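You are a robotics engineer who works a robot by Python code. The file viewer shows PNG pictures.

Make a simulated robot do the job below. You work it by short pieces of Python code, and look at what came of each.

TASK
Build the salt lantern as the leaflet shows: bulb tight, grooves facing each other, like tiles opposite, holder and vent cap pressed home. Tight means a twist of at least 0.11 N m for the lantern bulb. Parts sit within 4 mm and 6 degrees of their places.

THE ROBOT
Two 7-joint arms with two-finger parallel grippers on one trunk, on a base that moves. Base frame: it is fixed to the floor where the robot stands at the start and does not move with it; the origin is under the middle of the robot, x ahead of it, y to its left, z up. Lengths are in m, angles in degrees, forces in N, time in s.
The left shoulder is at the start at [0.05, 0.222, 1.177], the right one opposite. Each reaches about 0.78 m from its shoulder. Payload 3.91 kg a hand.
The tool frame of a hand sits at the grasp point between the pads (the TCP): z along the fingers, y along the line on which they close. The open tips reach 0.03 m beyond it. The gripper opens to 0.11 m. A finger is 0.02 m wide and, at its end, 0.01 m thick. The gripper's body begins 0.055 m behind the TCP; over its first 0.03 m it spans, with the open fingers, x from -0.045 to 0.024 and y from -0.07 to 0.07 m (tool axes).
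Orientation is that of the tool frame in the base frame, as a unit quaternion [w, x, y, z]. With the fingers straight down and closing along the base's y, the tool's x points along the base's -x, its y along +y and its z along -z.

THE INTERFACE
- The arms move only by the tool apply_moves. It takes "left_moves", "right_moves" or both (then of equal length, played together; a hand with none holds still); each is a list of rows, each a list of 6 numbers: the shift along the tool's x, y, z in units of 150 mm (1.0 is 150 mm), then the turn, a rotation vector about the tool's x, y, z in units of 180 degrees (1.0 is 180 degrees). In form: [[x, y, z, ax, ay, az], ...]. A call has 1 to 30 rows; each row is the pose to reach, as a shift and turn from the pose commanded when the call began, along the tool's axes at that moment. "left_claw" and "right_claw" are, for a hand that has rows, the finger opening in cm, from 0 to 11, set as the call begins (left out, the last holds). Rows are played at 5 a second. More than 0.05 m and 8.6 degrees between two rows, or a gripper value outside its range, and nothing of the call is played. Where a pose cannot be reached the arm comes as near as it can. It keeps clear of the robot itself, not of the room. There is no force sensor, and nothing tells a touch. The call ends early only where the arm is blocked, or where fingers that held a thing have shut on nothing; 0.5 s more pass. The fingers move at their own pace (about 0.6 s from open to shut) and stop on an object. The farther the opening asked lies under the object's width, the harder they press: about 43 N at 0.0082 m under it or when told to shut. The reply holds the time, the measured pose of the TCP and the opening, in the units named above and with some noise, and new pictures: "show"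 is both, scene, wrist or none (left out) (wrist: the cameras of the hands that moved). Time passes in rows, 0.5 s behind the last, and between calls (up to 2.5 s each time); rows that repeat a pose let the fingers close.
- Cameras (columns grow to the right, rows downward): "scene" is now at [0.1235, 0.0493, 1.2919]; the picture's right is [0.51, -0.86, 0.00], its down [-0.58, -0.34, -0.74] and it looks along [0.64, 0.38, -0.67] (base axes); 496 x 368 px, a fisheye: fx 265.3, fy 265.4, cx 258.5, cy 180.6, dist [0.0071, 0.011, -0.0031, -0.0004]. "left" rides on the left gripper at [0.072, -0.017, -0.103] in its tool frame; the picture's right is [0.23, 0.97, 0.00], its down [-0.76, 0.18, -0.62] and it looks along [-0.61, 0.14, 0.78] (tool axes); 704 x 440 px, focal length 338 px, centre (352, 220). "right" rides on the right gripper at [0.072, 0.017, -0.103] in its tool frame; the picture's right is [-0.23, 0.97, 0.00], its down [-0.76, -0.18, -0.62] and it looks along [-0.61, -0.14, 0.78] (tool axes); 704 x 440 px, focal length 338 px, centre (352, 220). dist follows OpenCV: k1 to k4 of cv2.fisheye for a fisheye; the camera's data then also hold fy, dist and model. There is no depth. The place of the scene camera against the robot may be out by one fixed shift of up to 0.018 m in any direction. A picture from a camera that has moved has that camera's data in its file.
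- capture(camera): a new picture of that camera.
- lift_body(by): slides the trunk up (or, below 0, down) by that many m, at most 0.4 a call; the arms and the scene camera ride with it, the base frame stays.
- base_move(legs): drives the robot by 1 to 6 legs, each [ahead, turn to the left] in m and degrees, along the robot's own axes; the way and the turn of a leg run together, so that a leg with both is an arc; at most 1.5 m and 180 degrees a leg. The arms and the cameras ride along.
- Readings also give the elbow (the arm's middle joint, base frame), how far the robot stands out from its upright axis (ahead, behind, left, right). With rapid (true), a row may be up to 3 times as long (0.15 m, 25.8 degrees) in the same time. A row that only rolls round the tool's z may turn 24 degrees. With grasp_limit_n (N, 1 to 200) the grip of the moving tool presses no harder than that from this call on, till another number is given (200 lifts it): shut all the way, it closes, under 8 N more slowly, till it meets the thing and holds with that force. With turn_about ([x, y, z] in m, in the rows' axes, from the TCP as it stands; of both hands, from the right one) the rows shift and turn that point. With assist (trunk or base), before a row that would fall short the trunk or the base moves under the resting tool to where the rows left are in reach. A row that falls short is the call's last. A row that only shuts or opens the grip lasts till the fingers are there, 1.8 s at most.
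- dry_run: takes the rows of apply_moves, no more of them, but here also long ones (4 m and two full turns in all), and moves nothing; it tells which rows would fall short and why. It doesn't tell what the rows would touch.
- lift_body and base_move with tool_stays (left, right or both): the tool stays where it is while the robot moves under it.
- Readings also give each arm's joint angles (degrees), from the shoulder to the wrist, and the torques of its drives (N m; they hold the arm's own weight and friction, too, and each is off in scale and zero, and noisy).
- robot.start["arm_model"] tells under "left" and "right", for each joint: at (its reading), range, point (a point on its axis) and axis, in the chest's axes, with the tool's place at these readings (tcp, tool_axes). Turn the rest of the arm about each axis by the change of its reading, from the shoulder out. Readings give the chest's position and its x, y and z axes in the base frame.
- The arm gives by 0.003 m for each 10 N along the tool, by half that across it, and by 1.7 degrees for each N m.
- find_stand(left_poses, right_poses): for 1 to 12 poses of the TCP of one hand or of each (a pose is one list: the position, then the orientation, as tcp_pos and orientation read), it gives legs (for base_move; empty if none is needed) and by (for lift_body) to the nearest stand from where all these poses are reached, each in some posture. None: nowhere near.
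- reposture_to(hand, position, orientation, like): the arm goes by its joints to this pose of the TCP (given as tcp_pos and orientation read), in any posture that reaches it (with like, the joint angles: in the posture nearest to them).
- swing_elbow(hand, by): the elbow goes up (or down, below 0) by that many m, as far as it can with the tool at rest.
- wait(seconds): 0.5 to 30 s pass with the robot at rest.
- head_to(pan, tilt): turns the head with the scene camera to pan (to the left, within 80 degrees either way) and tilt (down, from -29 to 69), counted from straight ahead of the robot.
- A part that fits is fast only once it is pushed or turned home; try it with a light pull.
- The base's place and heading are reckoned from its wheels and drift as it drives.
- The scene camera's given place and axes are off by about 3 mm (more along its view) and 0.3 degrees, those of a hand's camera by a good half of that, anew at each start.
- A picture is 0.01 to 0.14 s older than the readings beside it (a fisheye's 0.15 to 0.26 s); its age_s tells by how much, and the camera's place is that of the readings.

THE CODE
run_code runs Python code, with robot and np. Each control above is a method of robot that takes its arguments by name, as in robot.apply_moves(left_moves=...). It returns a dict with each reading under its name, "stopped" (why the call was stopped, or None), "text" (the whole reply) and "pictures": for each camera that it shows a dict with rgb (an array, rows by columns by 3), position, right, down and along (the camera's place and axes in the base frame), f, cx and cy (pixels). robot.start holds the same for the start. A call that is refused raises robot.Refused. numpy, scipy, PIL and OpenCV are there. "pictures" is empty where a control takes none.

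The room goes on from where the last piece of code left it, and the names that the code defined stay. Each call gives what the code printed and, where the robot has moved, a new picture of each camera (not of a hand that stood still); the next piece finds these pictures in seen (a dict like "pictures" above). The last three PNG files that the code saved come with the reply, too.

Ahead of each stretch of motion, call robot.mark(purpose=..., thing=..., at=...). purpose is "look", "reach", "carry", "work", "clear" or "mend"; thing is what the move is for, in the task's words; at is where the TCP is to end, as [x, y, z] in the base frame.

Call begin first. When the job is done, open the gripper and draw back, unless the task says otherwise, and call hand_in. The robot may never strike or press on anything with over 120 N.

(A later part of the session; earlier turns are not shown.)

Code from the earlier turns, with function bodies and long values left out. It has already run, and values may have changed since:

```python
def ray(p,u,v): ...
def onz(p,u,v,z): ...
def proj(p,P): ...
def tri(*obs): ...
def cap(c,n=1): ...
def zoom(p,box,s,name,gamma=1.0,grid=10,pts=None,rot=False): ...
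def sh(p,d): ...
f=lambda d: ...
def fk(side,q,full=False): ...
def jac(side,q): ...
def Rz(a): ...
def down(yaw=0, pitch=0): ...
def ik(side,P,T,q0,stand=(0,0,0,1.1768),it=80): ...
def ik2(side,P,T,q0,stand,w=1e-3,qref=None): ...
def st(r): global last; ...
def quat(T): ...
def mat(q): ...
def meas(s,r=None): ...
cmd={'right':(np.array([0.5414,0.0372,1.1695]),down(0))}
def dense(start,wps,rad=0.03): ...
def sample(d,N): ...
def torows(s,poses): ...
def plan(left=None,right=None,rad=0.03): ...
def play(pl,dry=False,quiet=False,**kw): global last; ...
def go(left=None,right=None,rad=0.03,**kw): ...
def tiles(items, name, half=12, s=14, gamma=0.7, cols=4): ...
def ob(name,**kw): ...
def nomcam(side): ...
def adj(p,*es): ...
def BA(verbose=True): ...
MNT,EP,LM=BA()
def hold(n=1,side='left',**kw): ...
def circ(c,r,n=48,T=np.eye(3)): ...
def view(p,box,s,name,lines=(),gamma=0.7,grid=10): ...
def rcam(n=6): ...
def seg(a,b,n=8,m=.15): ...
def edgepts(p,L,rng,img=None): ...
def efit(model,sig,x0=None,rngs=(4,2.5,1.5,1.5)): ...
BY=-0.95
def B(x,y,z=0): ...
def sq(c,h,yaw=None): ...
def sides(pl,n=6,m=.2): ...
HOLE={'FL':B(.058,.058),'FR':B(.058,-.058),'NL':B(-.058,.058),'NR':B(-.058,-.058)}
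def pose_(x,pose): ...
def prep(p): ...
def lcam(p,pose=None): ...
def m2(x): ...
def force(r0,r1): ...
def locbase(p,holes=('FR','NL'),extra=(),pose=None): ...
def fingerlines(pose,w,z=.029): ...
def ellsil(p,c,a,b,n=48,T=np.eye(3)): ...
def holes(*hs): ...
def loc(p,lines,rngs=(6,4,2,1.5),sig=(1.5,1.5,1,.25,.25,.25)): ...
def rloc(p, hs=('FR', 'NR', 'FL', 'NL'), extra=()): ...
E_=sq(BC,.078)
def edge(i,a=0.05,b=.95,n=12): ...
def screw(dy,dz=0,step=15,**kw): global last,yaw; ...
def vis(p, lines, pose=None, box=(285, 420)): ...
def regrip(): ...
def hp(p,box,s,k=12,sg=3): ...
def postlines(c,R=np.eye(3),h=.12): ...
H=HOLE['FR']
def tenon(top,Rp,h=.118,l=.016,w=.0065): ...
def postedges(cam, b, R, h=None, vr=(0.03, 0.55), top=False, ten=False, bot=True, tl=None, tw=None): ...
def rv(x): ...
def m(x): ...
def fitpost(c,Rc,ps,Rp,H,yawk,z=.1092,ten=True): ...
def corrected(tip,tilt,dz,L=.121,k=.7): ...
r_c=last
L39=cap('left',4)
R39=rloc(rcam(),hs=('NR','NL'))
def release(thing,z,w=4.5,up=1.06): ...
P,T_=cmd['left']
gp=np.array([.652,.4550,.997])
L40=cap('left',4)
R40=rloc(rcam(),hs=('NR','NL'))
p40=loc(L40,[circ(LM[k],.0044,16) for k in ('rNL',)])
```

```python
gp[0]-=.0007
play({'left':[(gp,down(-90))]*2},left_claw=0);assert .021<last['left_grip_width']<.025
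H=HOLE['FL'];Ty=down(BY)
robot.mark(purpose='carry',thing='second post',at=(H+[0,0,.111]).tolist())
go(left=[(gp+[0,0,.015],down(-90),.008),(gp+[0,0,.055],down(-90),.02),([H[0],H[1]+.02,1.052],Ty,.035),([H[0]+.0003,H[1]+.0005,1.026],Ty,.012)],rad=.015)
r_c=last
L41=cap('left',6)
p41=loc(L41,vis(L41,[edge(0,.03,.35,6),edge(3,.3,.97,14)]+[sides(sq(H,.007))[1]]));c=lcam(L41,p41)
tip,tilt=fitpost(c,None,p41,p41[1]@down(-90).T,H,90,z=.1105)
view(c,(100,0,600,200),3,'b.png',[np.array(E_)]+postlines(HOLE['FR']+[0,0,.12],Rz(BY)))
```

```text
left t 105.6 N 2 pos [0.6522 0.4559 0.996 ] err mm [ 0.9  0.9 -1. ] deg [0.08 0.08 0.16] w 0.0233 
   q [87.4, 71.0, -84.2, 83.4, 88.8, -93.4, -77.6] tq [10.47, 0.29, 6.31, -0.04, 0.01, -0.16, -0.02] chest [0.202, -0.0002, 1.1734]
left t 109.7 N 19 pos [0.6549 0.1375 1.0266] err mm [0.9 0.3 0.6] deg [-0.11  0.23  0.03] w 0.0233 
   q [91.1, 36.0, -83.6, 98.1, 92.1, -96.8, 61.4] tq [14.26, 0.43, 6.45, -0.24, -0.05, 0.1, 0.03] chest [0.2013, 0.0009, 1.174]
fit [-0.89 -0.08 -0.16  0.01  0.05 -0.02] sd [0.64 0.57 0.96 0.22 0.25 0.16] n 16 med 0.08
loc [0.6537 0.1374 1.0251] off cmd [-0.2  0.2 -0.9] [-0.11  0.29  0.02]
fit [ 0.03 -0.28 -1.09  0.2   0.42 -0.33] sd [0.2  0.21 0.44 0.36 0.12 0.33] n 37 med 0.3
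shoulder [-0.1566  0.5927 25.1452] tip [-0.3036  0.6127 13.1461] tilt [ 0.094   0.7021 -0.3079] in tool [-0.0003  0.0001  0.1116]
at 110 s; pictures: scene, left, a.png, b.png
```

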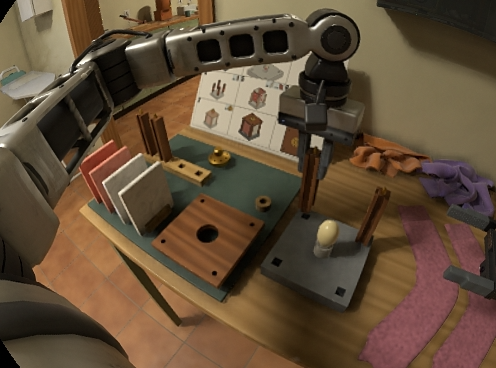

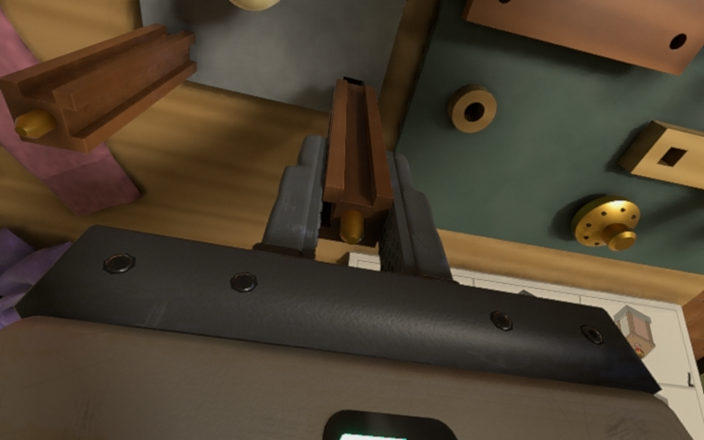

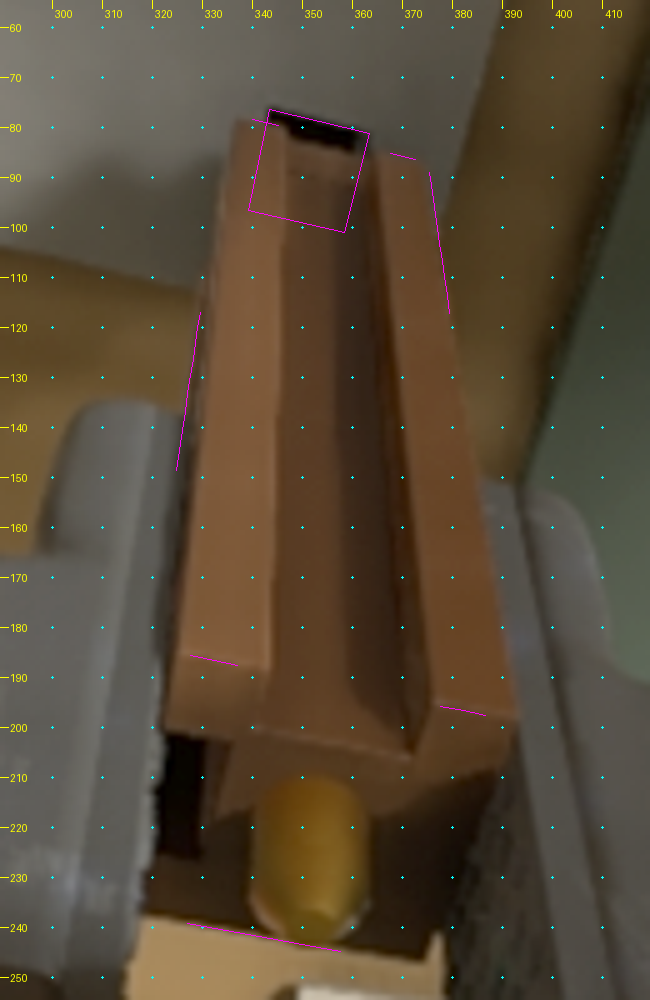

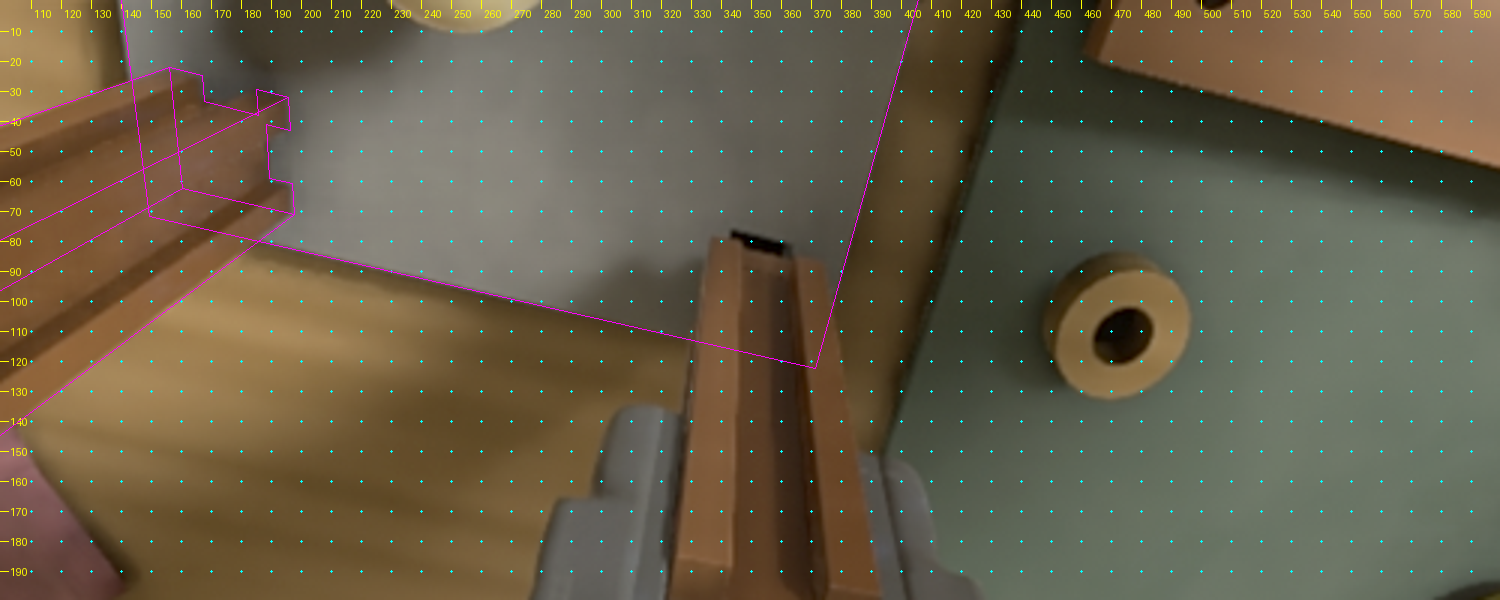

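```python
def insert(tip,tilt,lines,k=0,seat=.9945):
    Pn,Tn=corrected(tip,tilt,-(tip[2]-.003),k=k)
    go(left=[(Pn,Tn,.006),(Pn-[0,0,.008],Tn,.003)],rad=.001);F=force(r_c,last);print('F',F)
    L=cap('left',4);p=loc(L,vis(L,lines))
    if p[0][2]-cmd['left'][0][2]<.0008 and F[2]>-4.5:
        go(left=[([Pn[0],Pn[1],seat],Tn,.005)]);print('F',force(r_c,last))
        L=cap('left',4);p=loc(L,vis(L,lines))
    return L,p
lines=[edge(0,.03,.35,8),edge(3,.3,.97,14),circ(LM['rFL'],.0044,16)]
L42,p42=insert(tip,tilt,lines);c=lcam(L42,p42)
tip,tilt=fitpost(c,None,p42,p42[1]@down(-90).T,H,90,z=.1105)
```

```text
left t 111.3 N 6 pos [0.6537 0.1369 1.0077] err mm [-0.6  0.3 -0.2] deg [-0.11  0.23 -0.08] w 0.0233 
   q [89.1, 36.2, -84.5, 98.5, 90.3, -95.0, 61.3] tq [13.66, 0.89, 6.59, -0.02, 0.02, 0.14, -0.01] chest [0.2013, 0.001, 1.174]
F [-0.8  0.6 -0.4]
fit [ 0.45  0.01  0.22  0.04 -0.01  0.01] sd [0.57 0.39 0.64 0.2  0.23 0.1 ] n 15 med 0.1
loc [0.6539 0.1369 1.0066] off cmd [-0.4  0.3 -1.2] [-0.07  0.22 -0.07]
left t 112.3 N 4 pos [0.6531 0.1366 0.9993] err mm [-1.2 -0.   4.8] deg [-0.11  0.12 -0.08] w 0.0233 
   q [88.2, 36.2, -84.8, 98.5, 89.3, -94.3, 61.2] tq [9.46, -0.22, 3.0, -0.19, -0.16, 0.25, 0.07] chest [0.2012, 0.0008, 1.173]
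F [  0.5  -1.6 -12.1]
fit [ 1.13  0.41  0.21  0.   -0.05  0.04] sd [0.71 0.51 1.01 0.23 0.25 0.22] n 11 med 0.11
loc [0.6539 0.137  0.9982] off cmd [-0.3  0.4  3.7] [-0.11  0.06 -0.04]
fit [ 0.42 -0.19 -1.65  0.29  0.43  0.16] sd [0.18 0.27 0.42 0.48 0.11 0.32] n 39 med 0.27
shoulder [ 0.8837  0.269  -2.3483] tip [  0.781    0.3055 -14.3478] tilt [0.1747 0.49   0.1244] in tool [-0.0007  0.0002  0.1122]
at 112 s; pictures: scene, right, left, a.png
```

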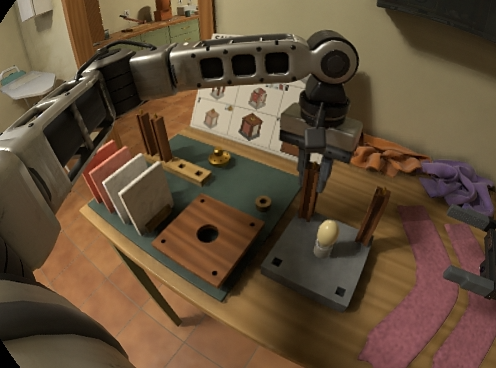

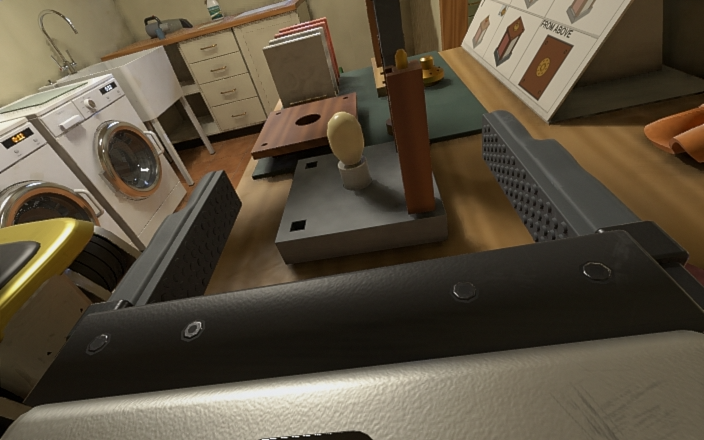

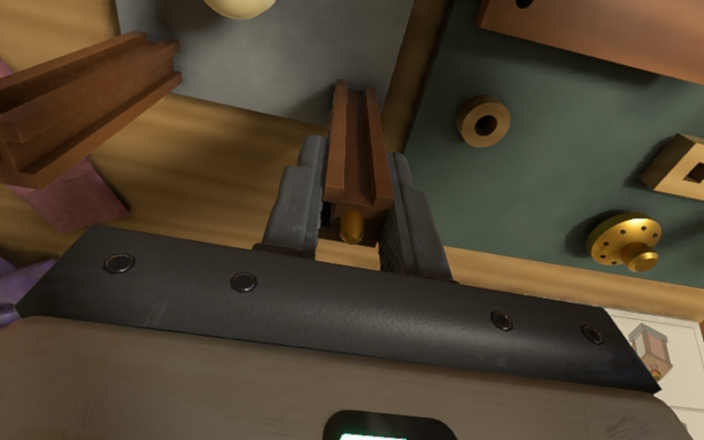

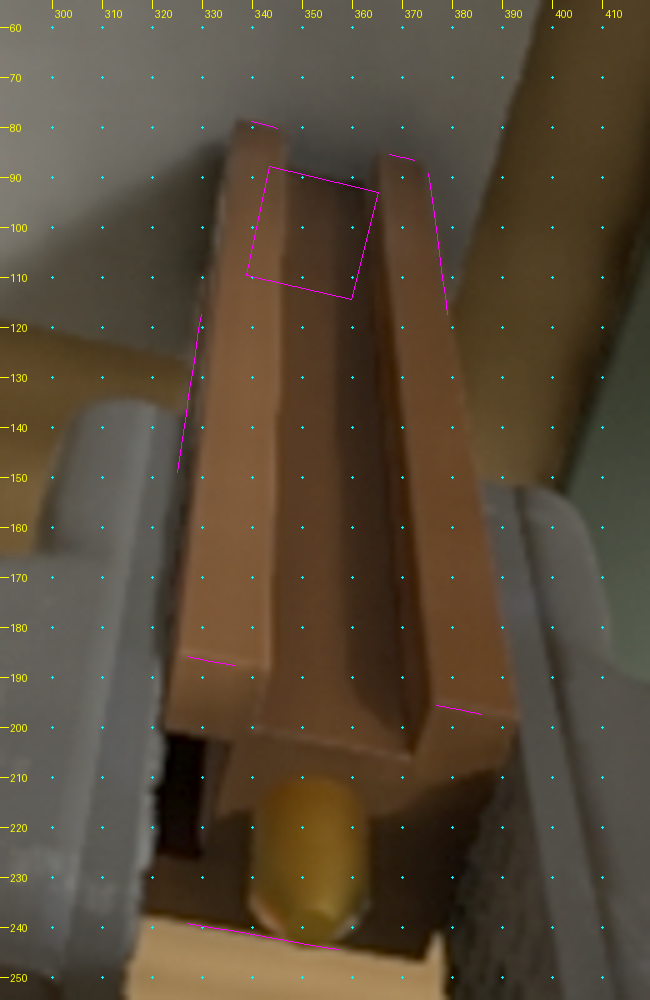

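```python
c=lcam(L40,p40);a=(onz(c,341,89,1.0054)+onz(c,423.5,109,1.0054))/2+[0,.012,0];print(a)
assert abs(a[1]-.511)<.002
release('second post',.9988,w=4.0)
P,T_=cmd['left'];gp=np.array([.6512,a[1]-.0004,.997])
robot.mark(purpose='reach',thing='third post',at=gp.tolist())
go(left=[([P[0],P[1],1.075],T_,.03),([gp[0],gp[1],1.08],down(0)),(gp,down(0),.02)],rad=.018)
L43=cap('left',4)
p43=(meas('left')[0]+[-.0003,0,-.0013],meas('left')[1])
view(lcam(L43,p43),(260,50,560,270),4,'a.png',postlines([.6512,a[1],1.0054])+postlines([.6512,a[1]+.0558,1.0054]))
```

```text
[0.6506 0.5104 1.0054]
left t 117.1 N 16 pos [0.6525 0.5103 0.9978] err mm [1.3 0.3 0.8] deg [0.   0.23 0.  ] w 0.0403 
   q [87.4, 71.6, -83.8, 73.5, 88.2, -93.6, 1.8] tq [10.38, 1.57, 6.06, 0.58, -0.05, 0.06, 0.02] chest [0.2021, -0.0002, 1.1737]
at 117 s; pictures: scene, right, left, a.png
```

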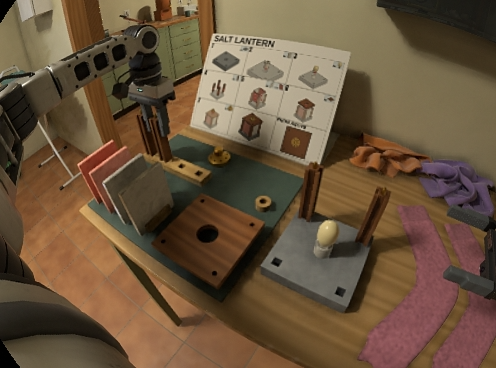

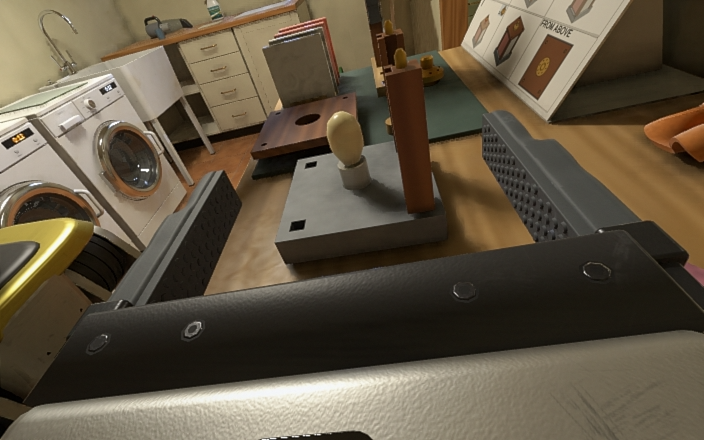

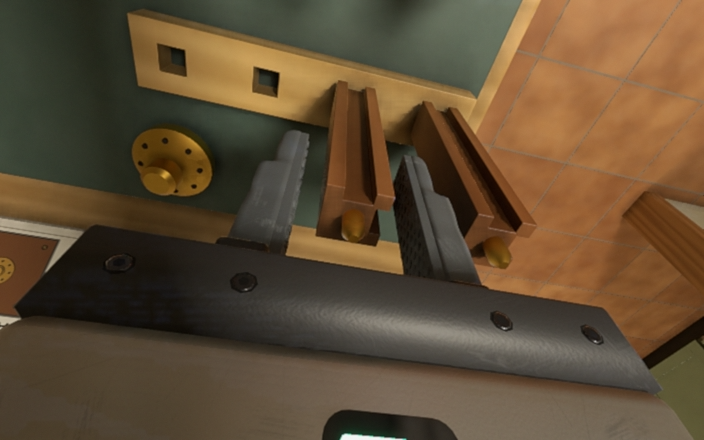

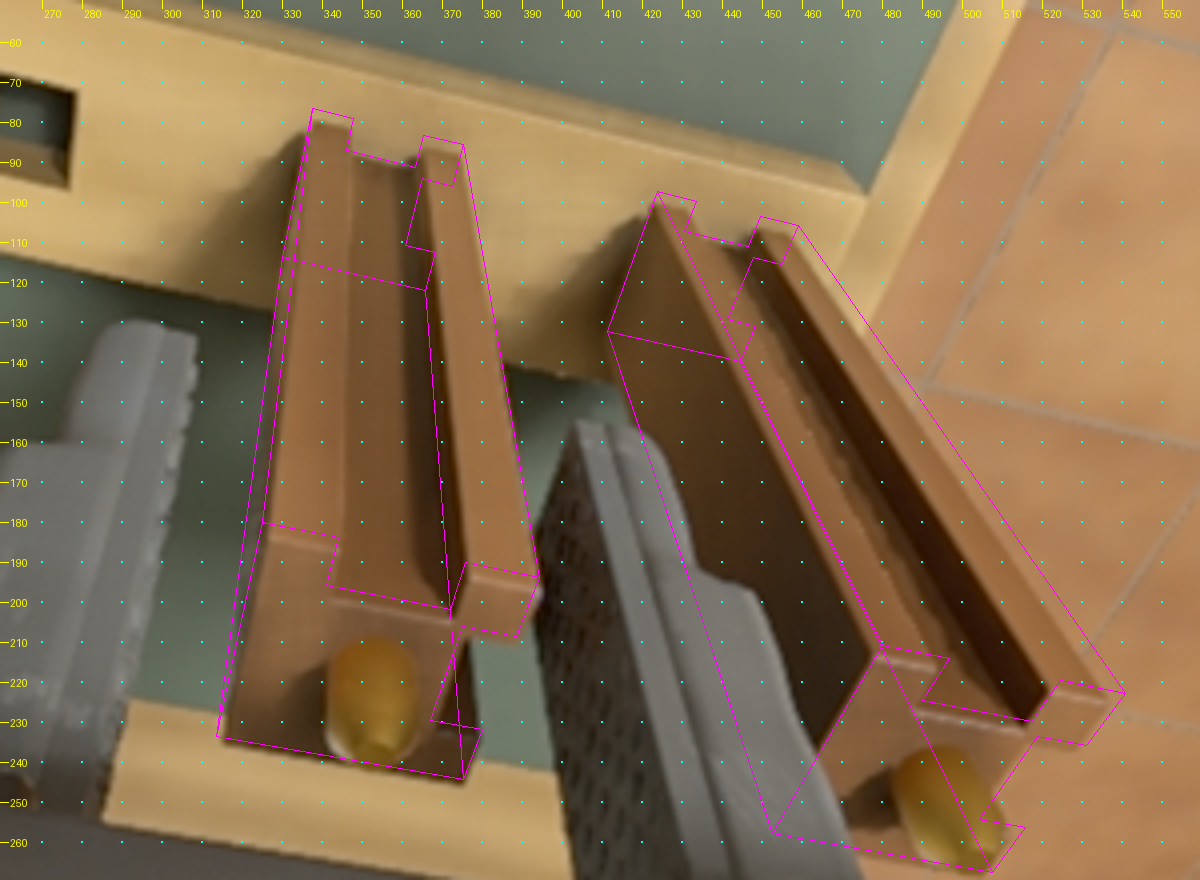

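```python
hold(1,left_claw=0);assert .021<last['left_grip_width']<.025
H=HOLE['NR'];Ty=down(-90+BY)
robot.mark(purpose='carry',thing='third post',at=(H+[0,0,.111]).tolist())
go(left=[(gp+[0,0,.015],down(0),.008),(gp+[0,0,.055],down(0),.02),([.63,.37,1.055],down(-30),.04),([.537,.2,1.055],down(-65),.04),([H[0],H[1]+.005,1.052],Ty,.035),([H[0]+.0003,H[1]+.0005,1.026],Ty,.012)],rad=.03)
r_c=last
L44=cap('left',6);R44=rloc(rcam(),hs=('NL','NR'))
lines=[edge(1,.5,.9,8),edge(2,.3,.7,14)]
p44=loc(L44,vis(L44,lines+[sides(sq(H,.007))[0]]));c=lcam(L44,p44)
tip,tilt=fitpost(c,R44,p44,p44[1]@down(0).T,H,-90,z=.1105)
```

```text
left t 117.6 N 1 pos [0.6522 0.5104 0.9977] err mm [1.  0.4 0.7] deg [0.   0.23 0.  ] w 0.0236 
   q [87.4, 71.6, -83.8, 73.6, 88.1, -93.6, 1.8] tq [10.89, 0.68, 5.86, 0.22, -0.01, 0.0, 0.02] chest [0.202, -0.0001, 1.1737]
left t 122.3 N 21 pos [0.5376 0.0242 1.026 ] err mm [1.6 1.  0. ] deg [0.   0.   0.14] w 0.0237 
   q [92.5, 21.0, -83.8, 114.5, 95.1, -95.5, 3.0] tq [12.32, 0.85, 6.09, -0.27, -0.12, 0.05, 0.06] chest [0.2014, -0.0008, 1.172]
fit [-0.35 -0.01  0.27  0.04  0.03  0.  ] sd [0.57 0.65 0.73 0.08 0.09 0.07] n 62 med 0.2
fit [-0.13 -1.32 -0.13 -0.04  0.08  0.07] sd [0.56 0.64 0.96 0.25 0.24 0.16] n 19 med 0.09
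loc [0.5372 0.0229 1.0246] off cmd [ 1.1 -0.3 -1.4] [-0.04  0.08  0.21]
fit [-0.27 -0.47 -0.4  -0.11 -0.09  1.6 ] sd [0.14 0.17 0.19 0.12 0.23 0.42] n 73 med 0.32
shoulder [ 1.4038 -0.6462 25.2699] tip [ 1.4065 -0.6779 13.2699] tilt [-0.1517 -0.0103  1.8023] in tool [-0.0008  0.0001  0.1109]
at 122 s; pictures: scene, right, left, a.png, b.png
```

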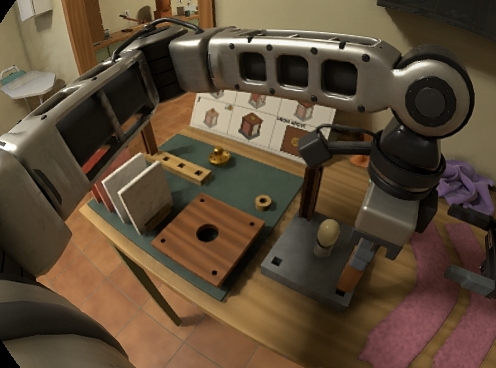

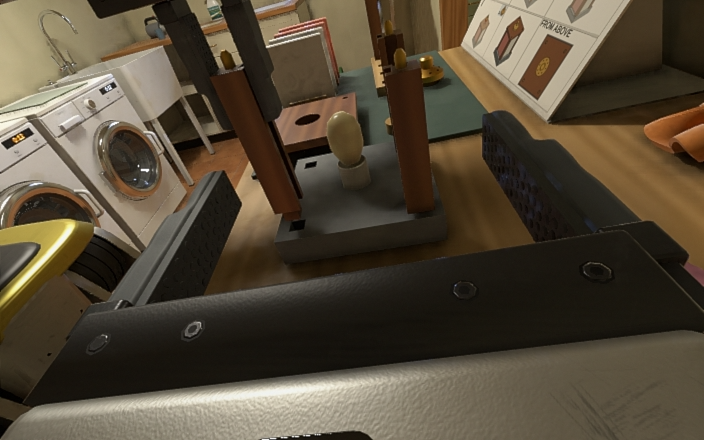

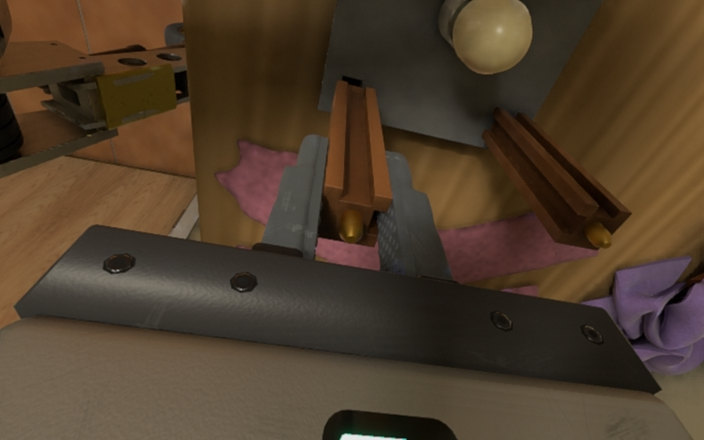

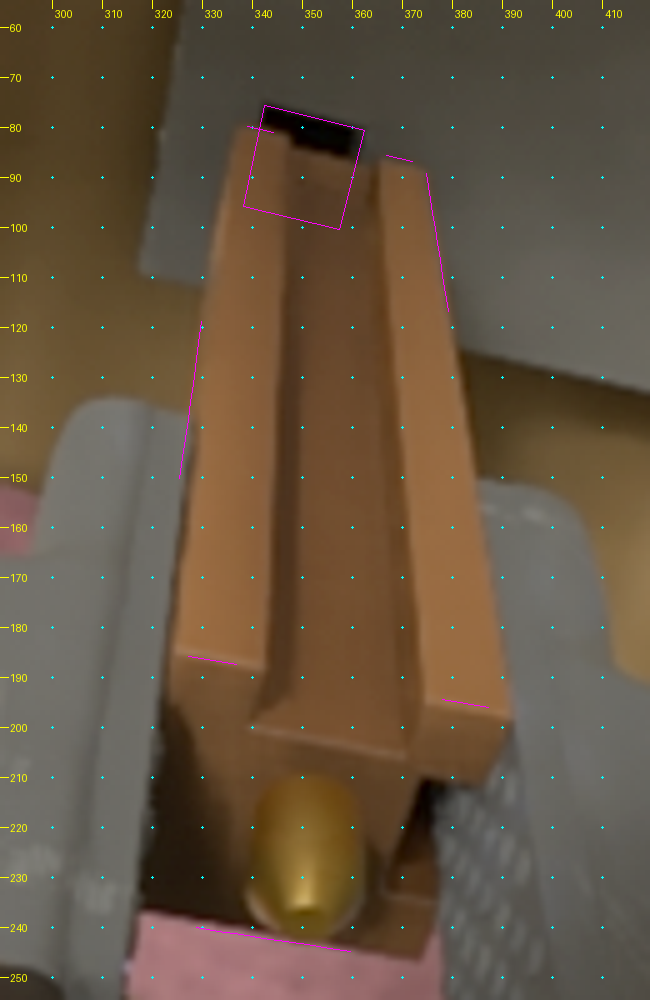

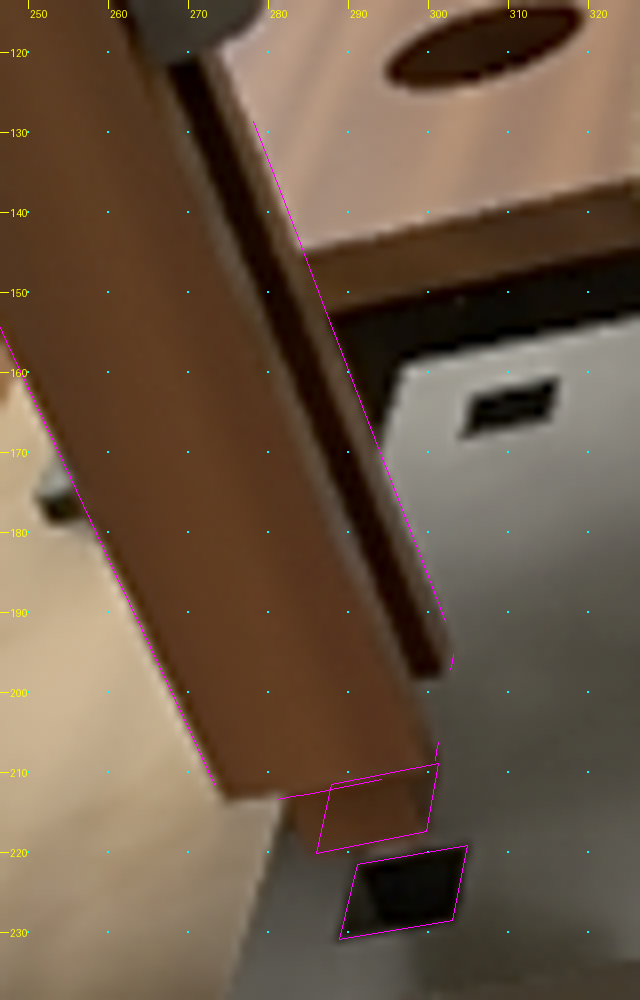

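```python
tip[:2]=[.0012,-.0004]
L45,p45=insert(tip,tilt,lines);c=lcam(L45,p45);R45=rloc(rcam(),hs=('NL',))
tip,tilt=fitpost(c,R45,p45,p45[1]@down(0).T,H,-90,z=.1105)
```

```text
left t 123.7 N 6 pos [0.5365 0.0246 1.0073] err mm [ 1.7  1.  -0.4] deg [0.   0.   0.14] w 0.0237 
   q [90.6, 21.4, -85.4, 115.3, 92.6, -94.1, 3.3] tq [12.2, 0.8, 6.02, -0.05, -0.01, 0.04, -0.02] chest [0.2015, -0.0008, 1.172]
F [-0.7  0.2 -0. ]
fit [-0.72 -0.67  0.12 -0.04  0.03 -0.  ] sd [0.51 0.71 0.98 0.24 0.24 0.21] n 13 med 0.02
loc [0.5355 0.0239 1.0061] off cmd [ 0.6  0.4 -1.6] [-0.04  0.03  0.14]
left t 124.7 N 4 pos [0.5352 0.0242 1.0012] err mm [0.4 0.6 6.7] deg [ 0.24 -0.08  0.14] w 0.0237 
   q [89.8, 21.1, -86.1, 115.1, 91.4, -93.7, 3.3] tq [7.52, -0.51, 1.8, -0.15, -0.08, 0.39, -0.05] chest [0.2013, 0.0008, 1.1722]
F [ -0.6  -3.5 -16.6]
fit [ 0.39 -0.82  0.14 -0.04 -0.05  0.04] sd [0.49 0.71 0.99 0.25 0.24 0.22] n 14 med 0.08
loc [0.5353 0.0234 1.    ] off cmd [ 0.4 -0.2  5.5] [ 0.2  -0.13  0.18]
fit [-0.49  0.01  0.58  0.05  0.01  0.04] sd [0.71 0.65 0.82 0.09 0.09 0.09] n 38 med 0.19
fit [-0.51 -1.02 -1.   -0.11  0.58  0.73] sd [0.13 0.13 0.18 0.1  0.24 0.37] n 70 med 0.29
shoulder [-0.3249 -0.232   0.1396] tip [ -0.421   -0.2133 -11.86  ] tilt [0.0931 0.4578 0.9052] in tool [-0.0013 -0.0001  0.1115]
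at 125 s; pictures: scene, right, left, a.png, b.png
```

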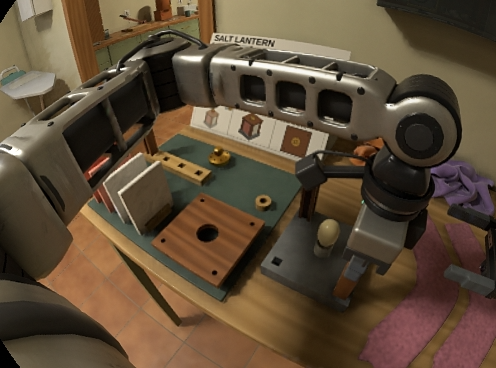

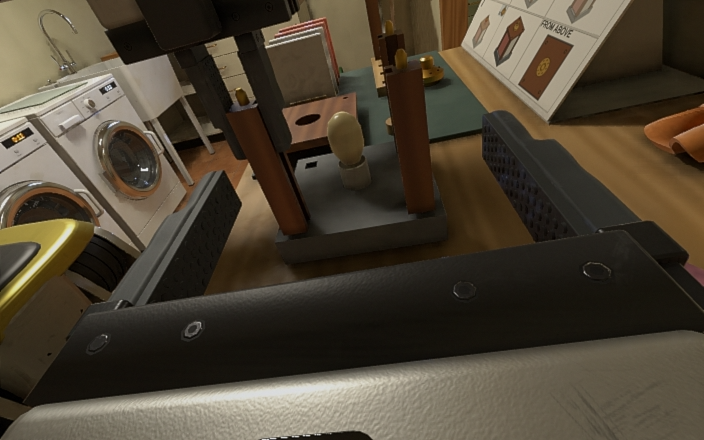

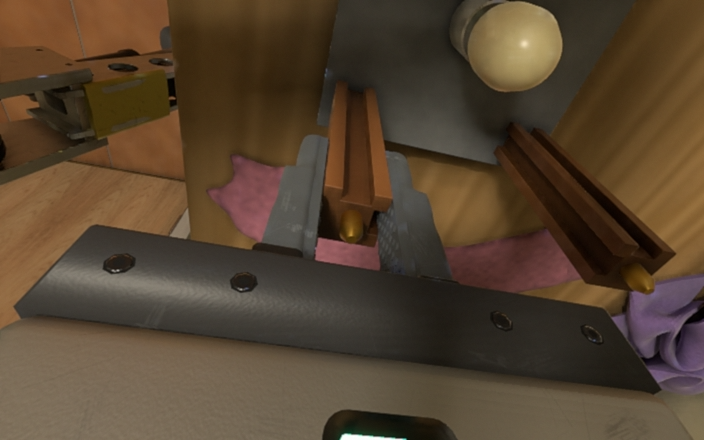

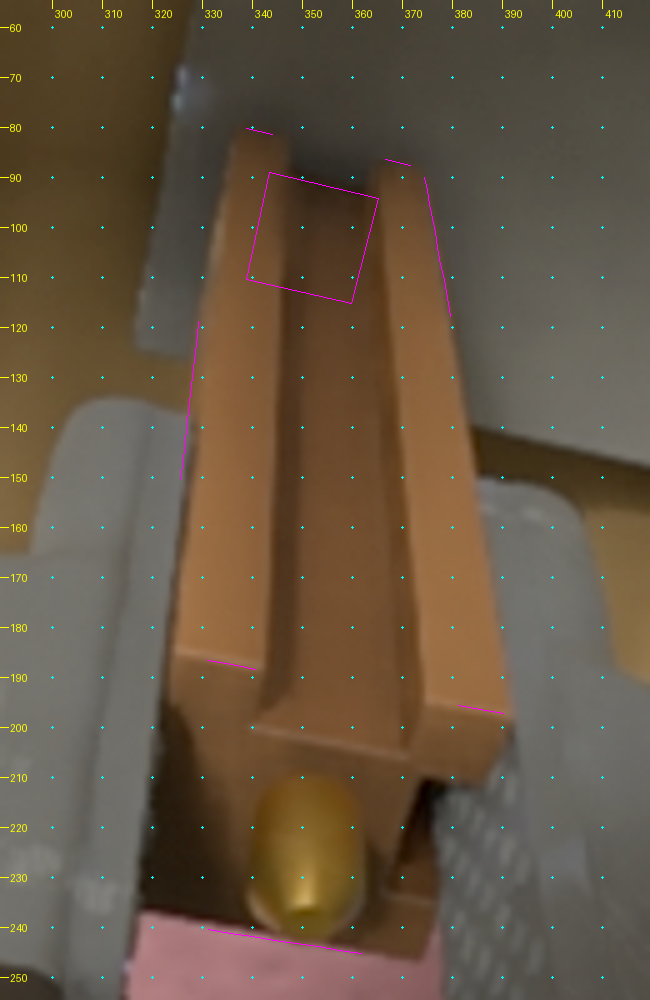

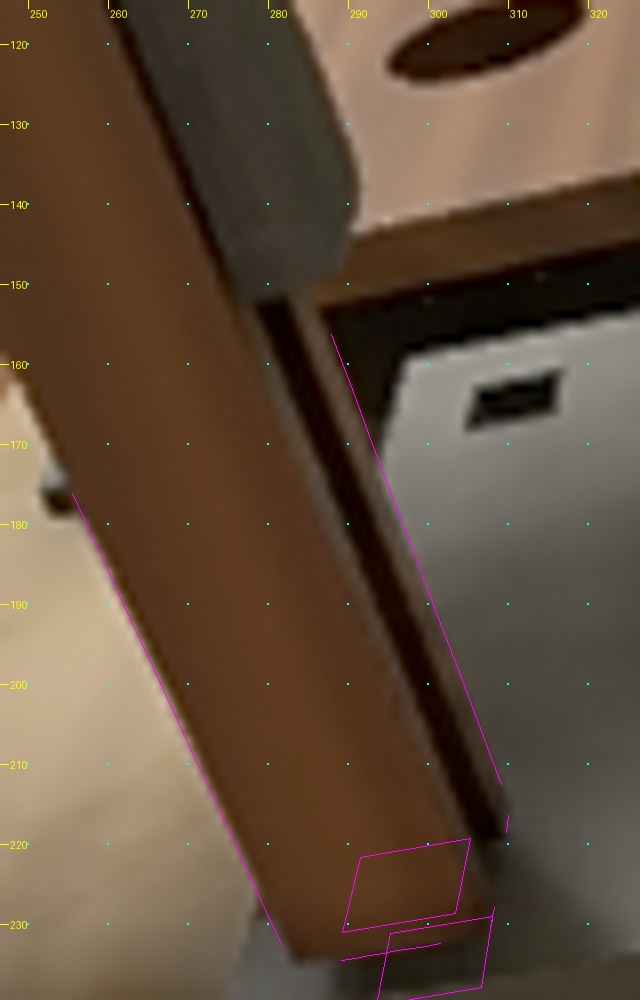

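```python
release('third post',1.0003,w=4.2)
P,T_=cmd['left'];gp=np.array([.6512,.5651,.997])
robot.mark(purpose='reach',thing='fourth post',at=gp.tolist())
go(left=[([P[0],P[1],1.078],T_,.03),([gp[0],gp[1],1.08],down(0)),(gp,down(0),.02)],rad=.018)
L46=cap('left',4)
p46=(meas('left')[0]+[-.0003,0,-.0013],meas('left')[1])
view(lcam(L46,p46),(260,50,460,270),4,'c.png',postlines([.6512,.5654,1.0054]))
hold(1,left_claw=0);assert .021<last['left_grip_width']<.025
H=HOLE['NL'];Ty=down(-180+BY)
robot.mark(purpose='carry',thing='fourth post',at=(H+[0,0,.111]).tolist())
go(left=[(gp+[0,0,.015],down(0),.008),(gp+[0,0,.055],down(-3),.02),([.635,.37,1.055],down(-85),.04),([H[0]+.002,H[1]+.005,1.052],down(-176),.035),([H[0]-.0002,H[1],1.026],Ty,.012)],rad=.03)
r_c=last
L47=cap('left',6);R47=rloc(rcam(),hs=('NL',))
lines=[edge(0,.5,.9,8),edge(1,.3,.7,14),circ(LM['rNR'],.0044,16)]
p47=loc(L47,vis(L47,lines+[sides(sq(H,.007))[3]]));c=lcam(L47,p47)
tip,tilt=fitpost(c,R47,p47,p47[1]@down(0).T,H,180,z=.1105)
```

```text
left t 130.2 N 20 pos [0.6504 0.5639 0.9964] err mm [-0.8 -1.2 -0.6] deg [-0.11  0.11 -0.11] w 0.0424 
   q [87.3, 70.3, -82.7, 60.5, 86.8, -93.8, -10.0] tq [10.53, 0.52, 5.35, 0.2, 0.01, 0.06, 0.03] chest [0.202, 0.0005, 1.1731]
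left t 130.7 N 1 pos [0.6506 0.5639 0.9964] err mm [-0.6 -1.2 -0.6] deg [-0.11  0.11 -0.11] w 0.0234 
   q [87.3, 70.3, -82.7, 60.5, 86.8, -93.8, -10.0] tq [10.84, 0.94, 5.38, 0.53, -0.02, -0.04, 0.08] chest [0.202, 0.0005, 1.173]
left t 136.9 N 29 pos [0.5359 0.139  1.0265] err mm [-1.6  0.3  0.5] deg [ 0.    0.23 -0.08] w 0.0234 
   q [91.0, 44.7, -80.8, 126.1, 96.6, -97.5, -99.2] tq [10.87, 0.58, 5.64, -0.57, -0.13, 0.08, 0.0] chest [0.2007, 0.0008, 1.1691]
fit [-0.23 -0.12  0.44  0.06  0.06 -0.02] sd [0.66 0.63 0.8  0.09 0.1  0.08] n 38 med 0.1
fit [ 0.36 -1.83  0.11  0.02  0.02  0.24] sd [0.53 0.53 0.7  0.21 0.23 0.11] n 34 med 0.25
loc [0.536  0.1372 1.0253] off cmd [-1.5 -1.5 -0.7] [0.03 0.25 0.16]
fit [-1.88  0.53 -0.54 -0.25  0.16  1.77] sd [0.17 0.27 0.24 0.39 0.13 0.73] n 63 med 0.5
shoulder [-4.3821 -1.3032 25.8698] tip [-4.4682 -1.3515 13.8702] tilt [-0.2239  0.4147  1.9293] in tool [-0.0022 -0.0001  0.1111]
at 137 s; pictures: scene, right, left, c.png, a.png, b.png
```

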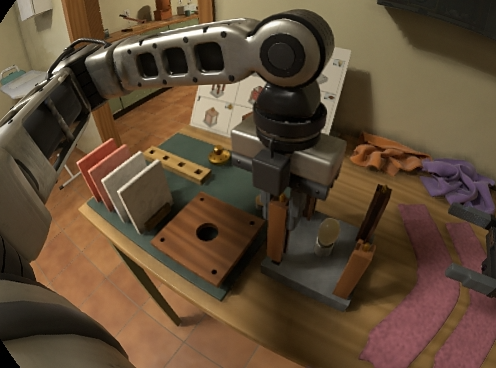

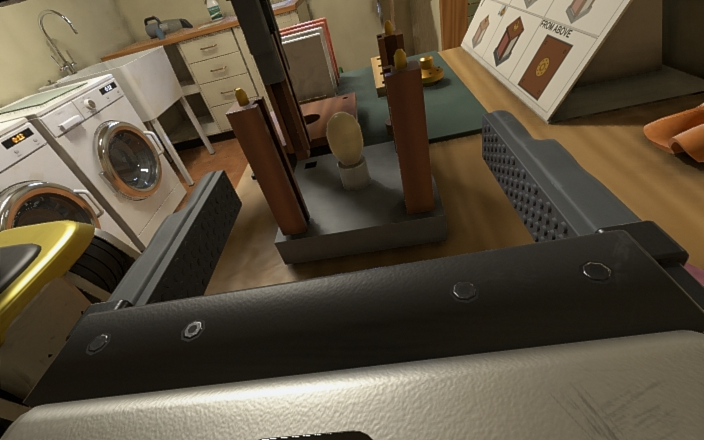

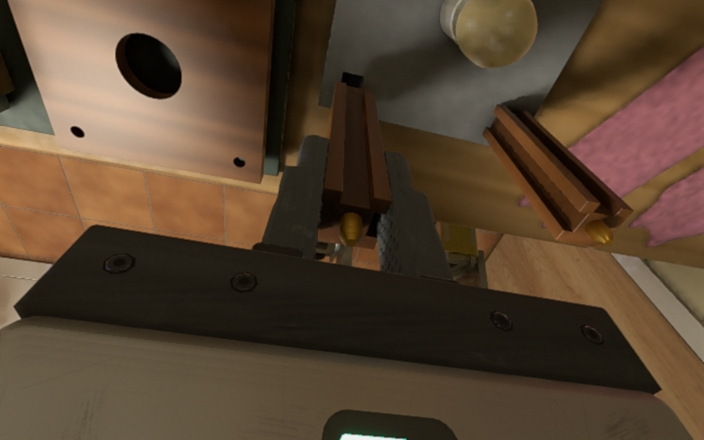

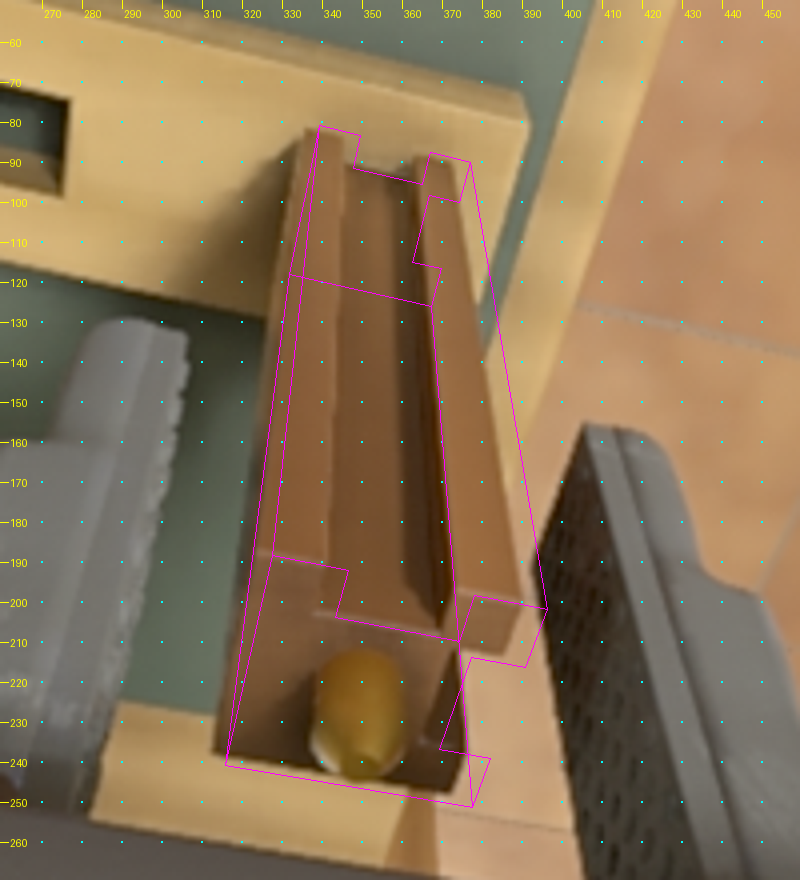

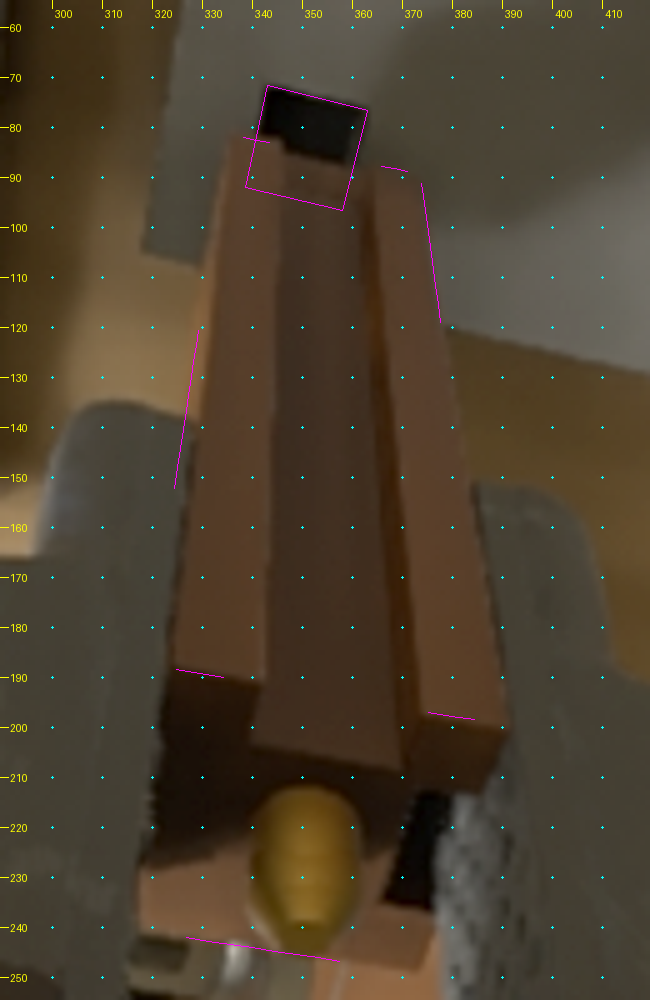

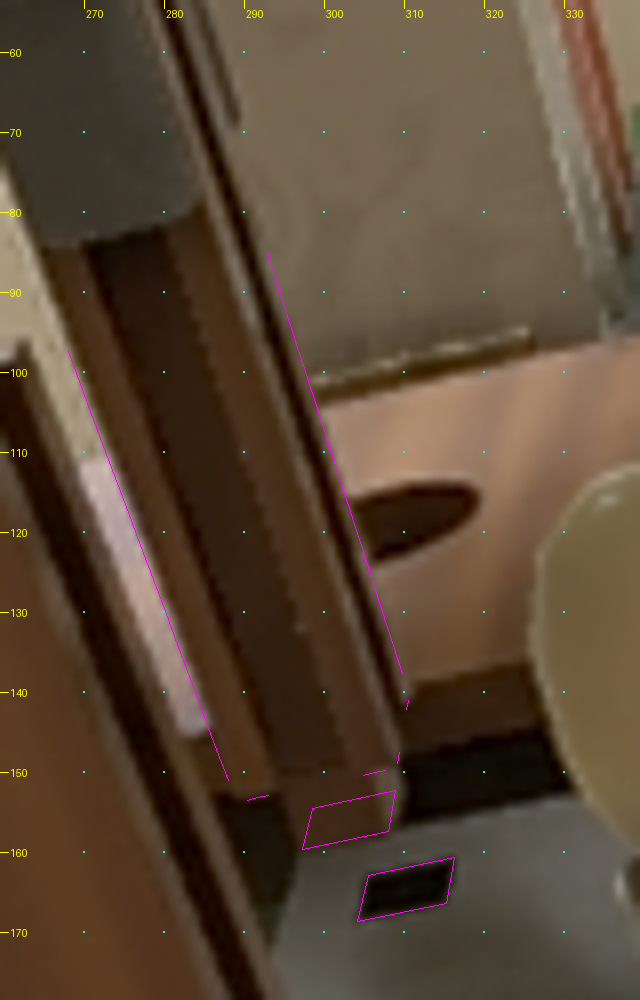

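```python
tip[:2]=[-.0036,-.0009]
Pn,Tn=corrected(tip,tilt,-(tip[2]-.0045),k=0)
go(left=[(Pn,Tn,.006)])
L48=cap('left',6);R48=rloc(rcam(),hs=(),extra=[edge(3,.1,.3,4)]+[circ(LM[k],.0044,16) for k in ('rFL',)])
p48=loc(L48,vis(L48,lines));c=lcam(L48,p48)
tip,tilt=fitpost(c,R48,p48,p48[1]@down(0).T,H,180,z=.1105)
```

```text
left t 137.6 N 2 pos [0.5411 0.1396 1.0177] err mm [0.  0.  1.1] deg [-0.11  0.23 -0.08] w 0.0234 
   q [89.8, 45.0, -81.6, 125.6, 94.9, -96.8, -100.1] tq [11.1, 0.8, 5.78, -0.18, -0.07, 0.03, -0.01] chest [0.2006, 0.0008, 1.1691]
fit [ 0.13 -0.53  0.4   0.09  0.02  0.01] sd [0.53 0.61 0.84 0.07 0.09 0.06] n 33 med 0.1
fit [-0.14 -0.29 -0.24 -0.11  0.01  0.04] sd [0.6  0.5  0.78 0.22 0.23 0.1 ] n 30 med 0.3
loc [0.5407 0.1393 1.0162] off cmd [-0.4 -0.2 -0.5] [-0.22  0.24 -0.04]
fit [-2.1   0.32 -1.17 -0.25  0.06  1.83] sd [0.15 0.26 0.33 0.4  0.13 0.63] n 60 med 0.53
shoulder [ 0.1135  0.1545 16.0973] tip [0.053  0.0549 4.0979] tilt [-0.4709  0.2967  1.7909] in tool [-0.0024  0.0001  0.1117]
at 138 s; pictures: scene, right, left, a.png, b.png
```

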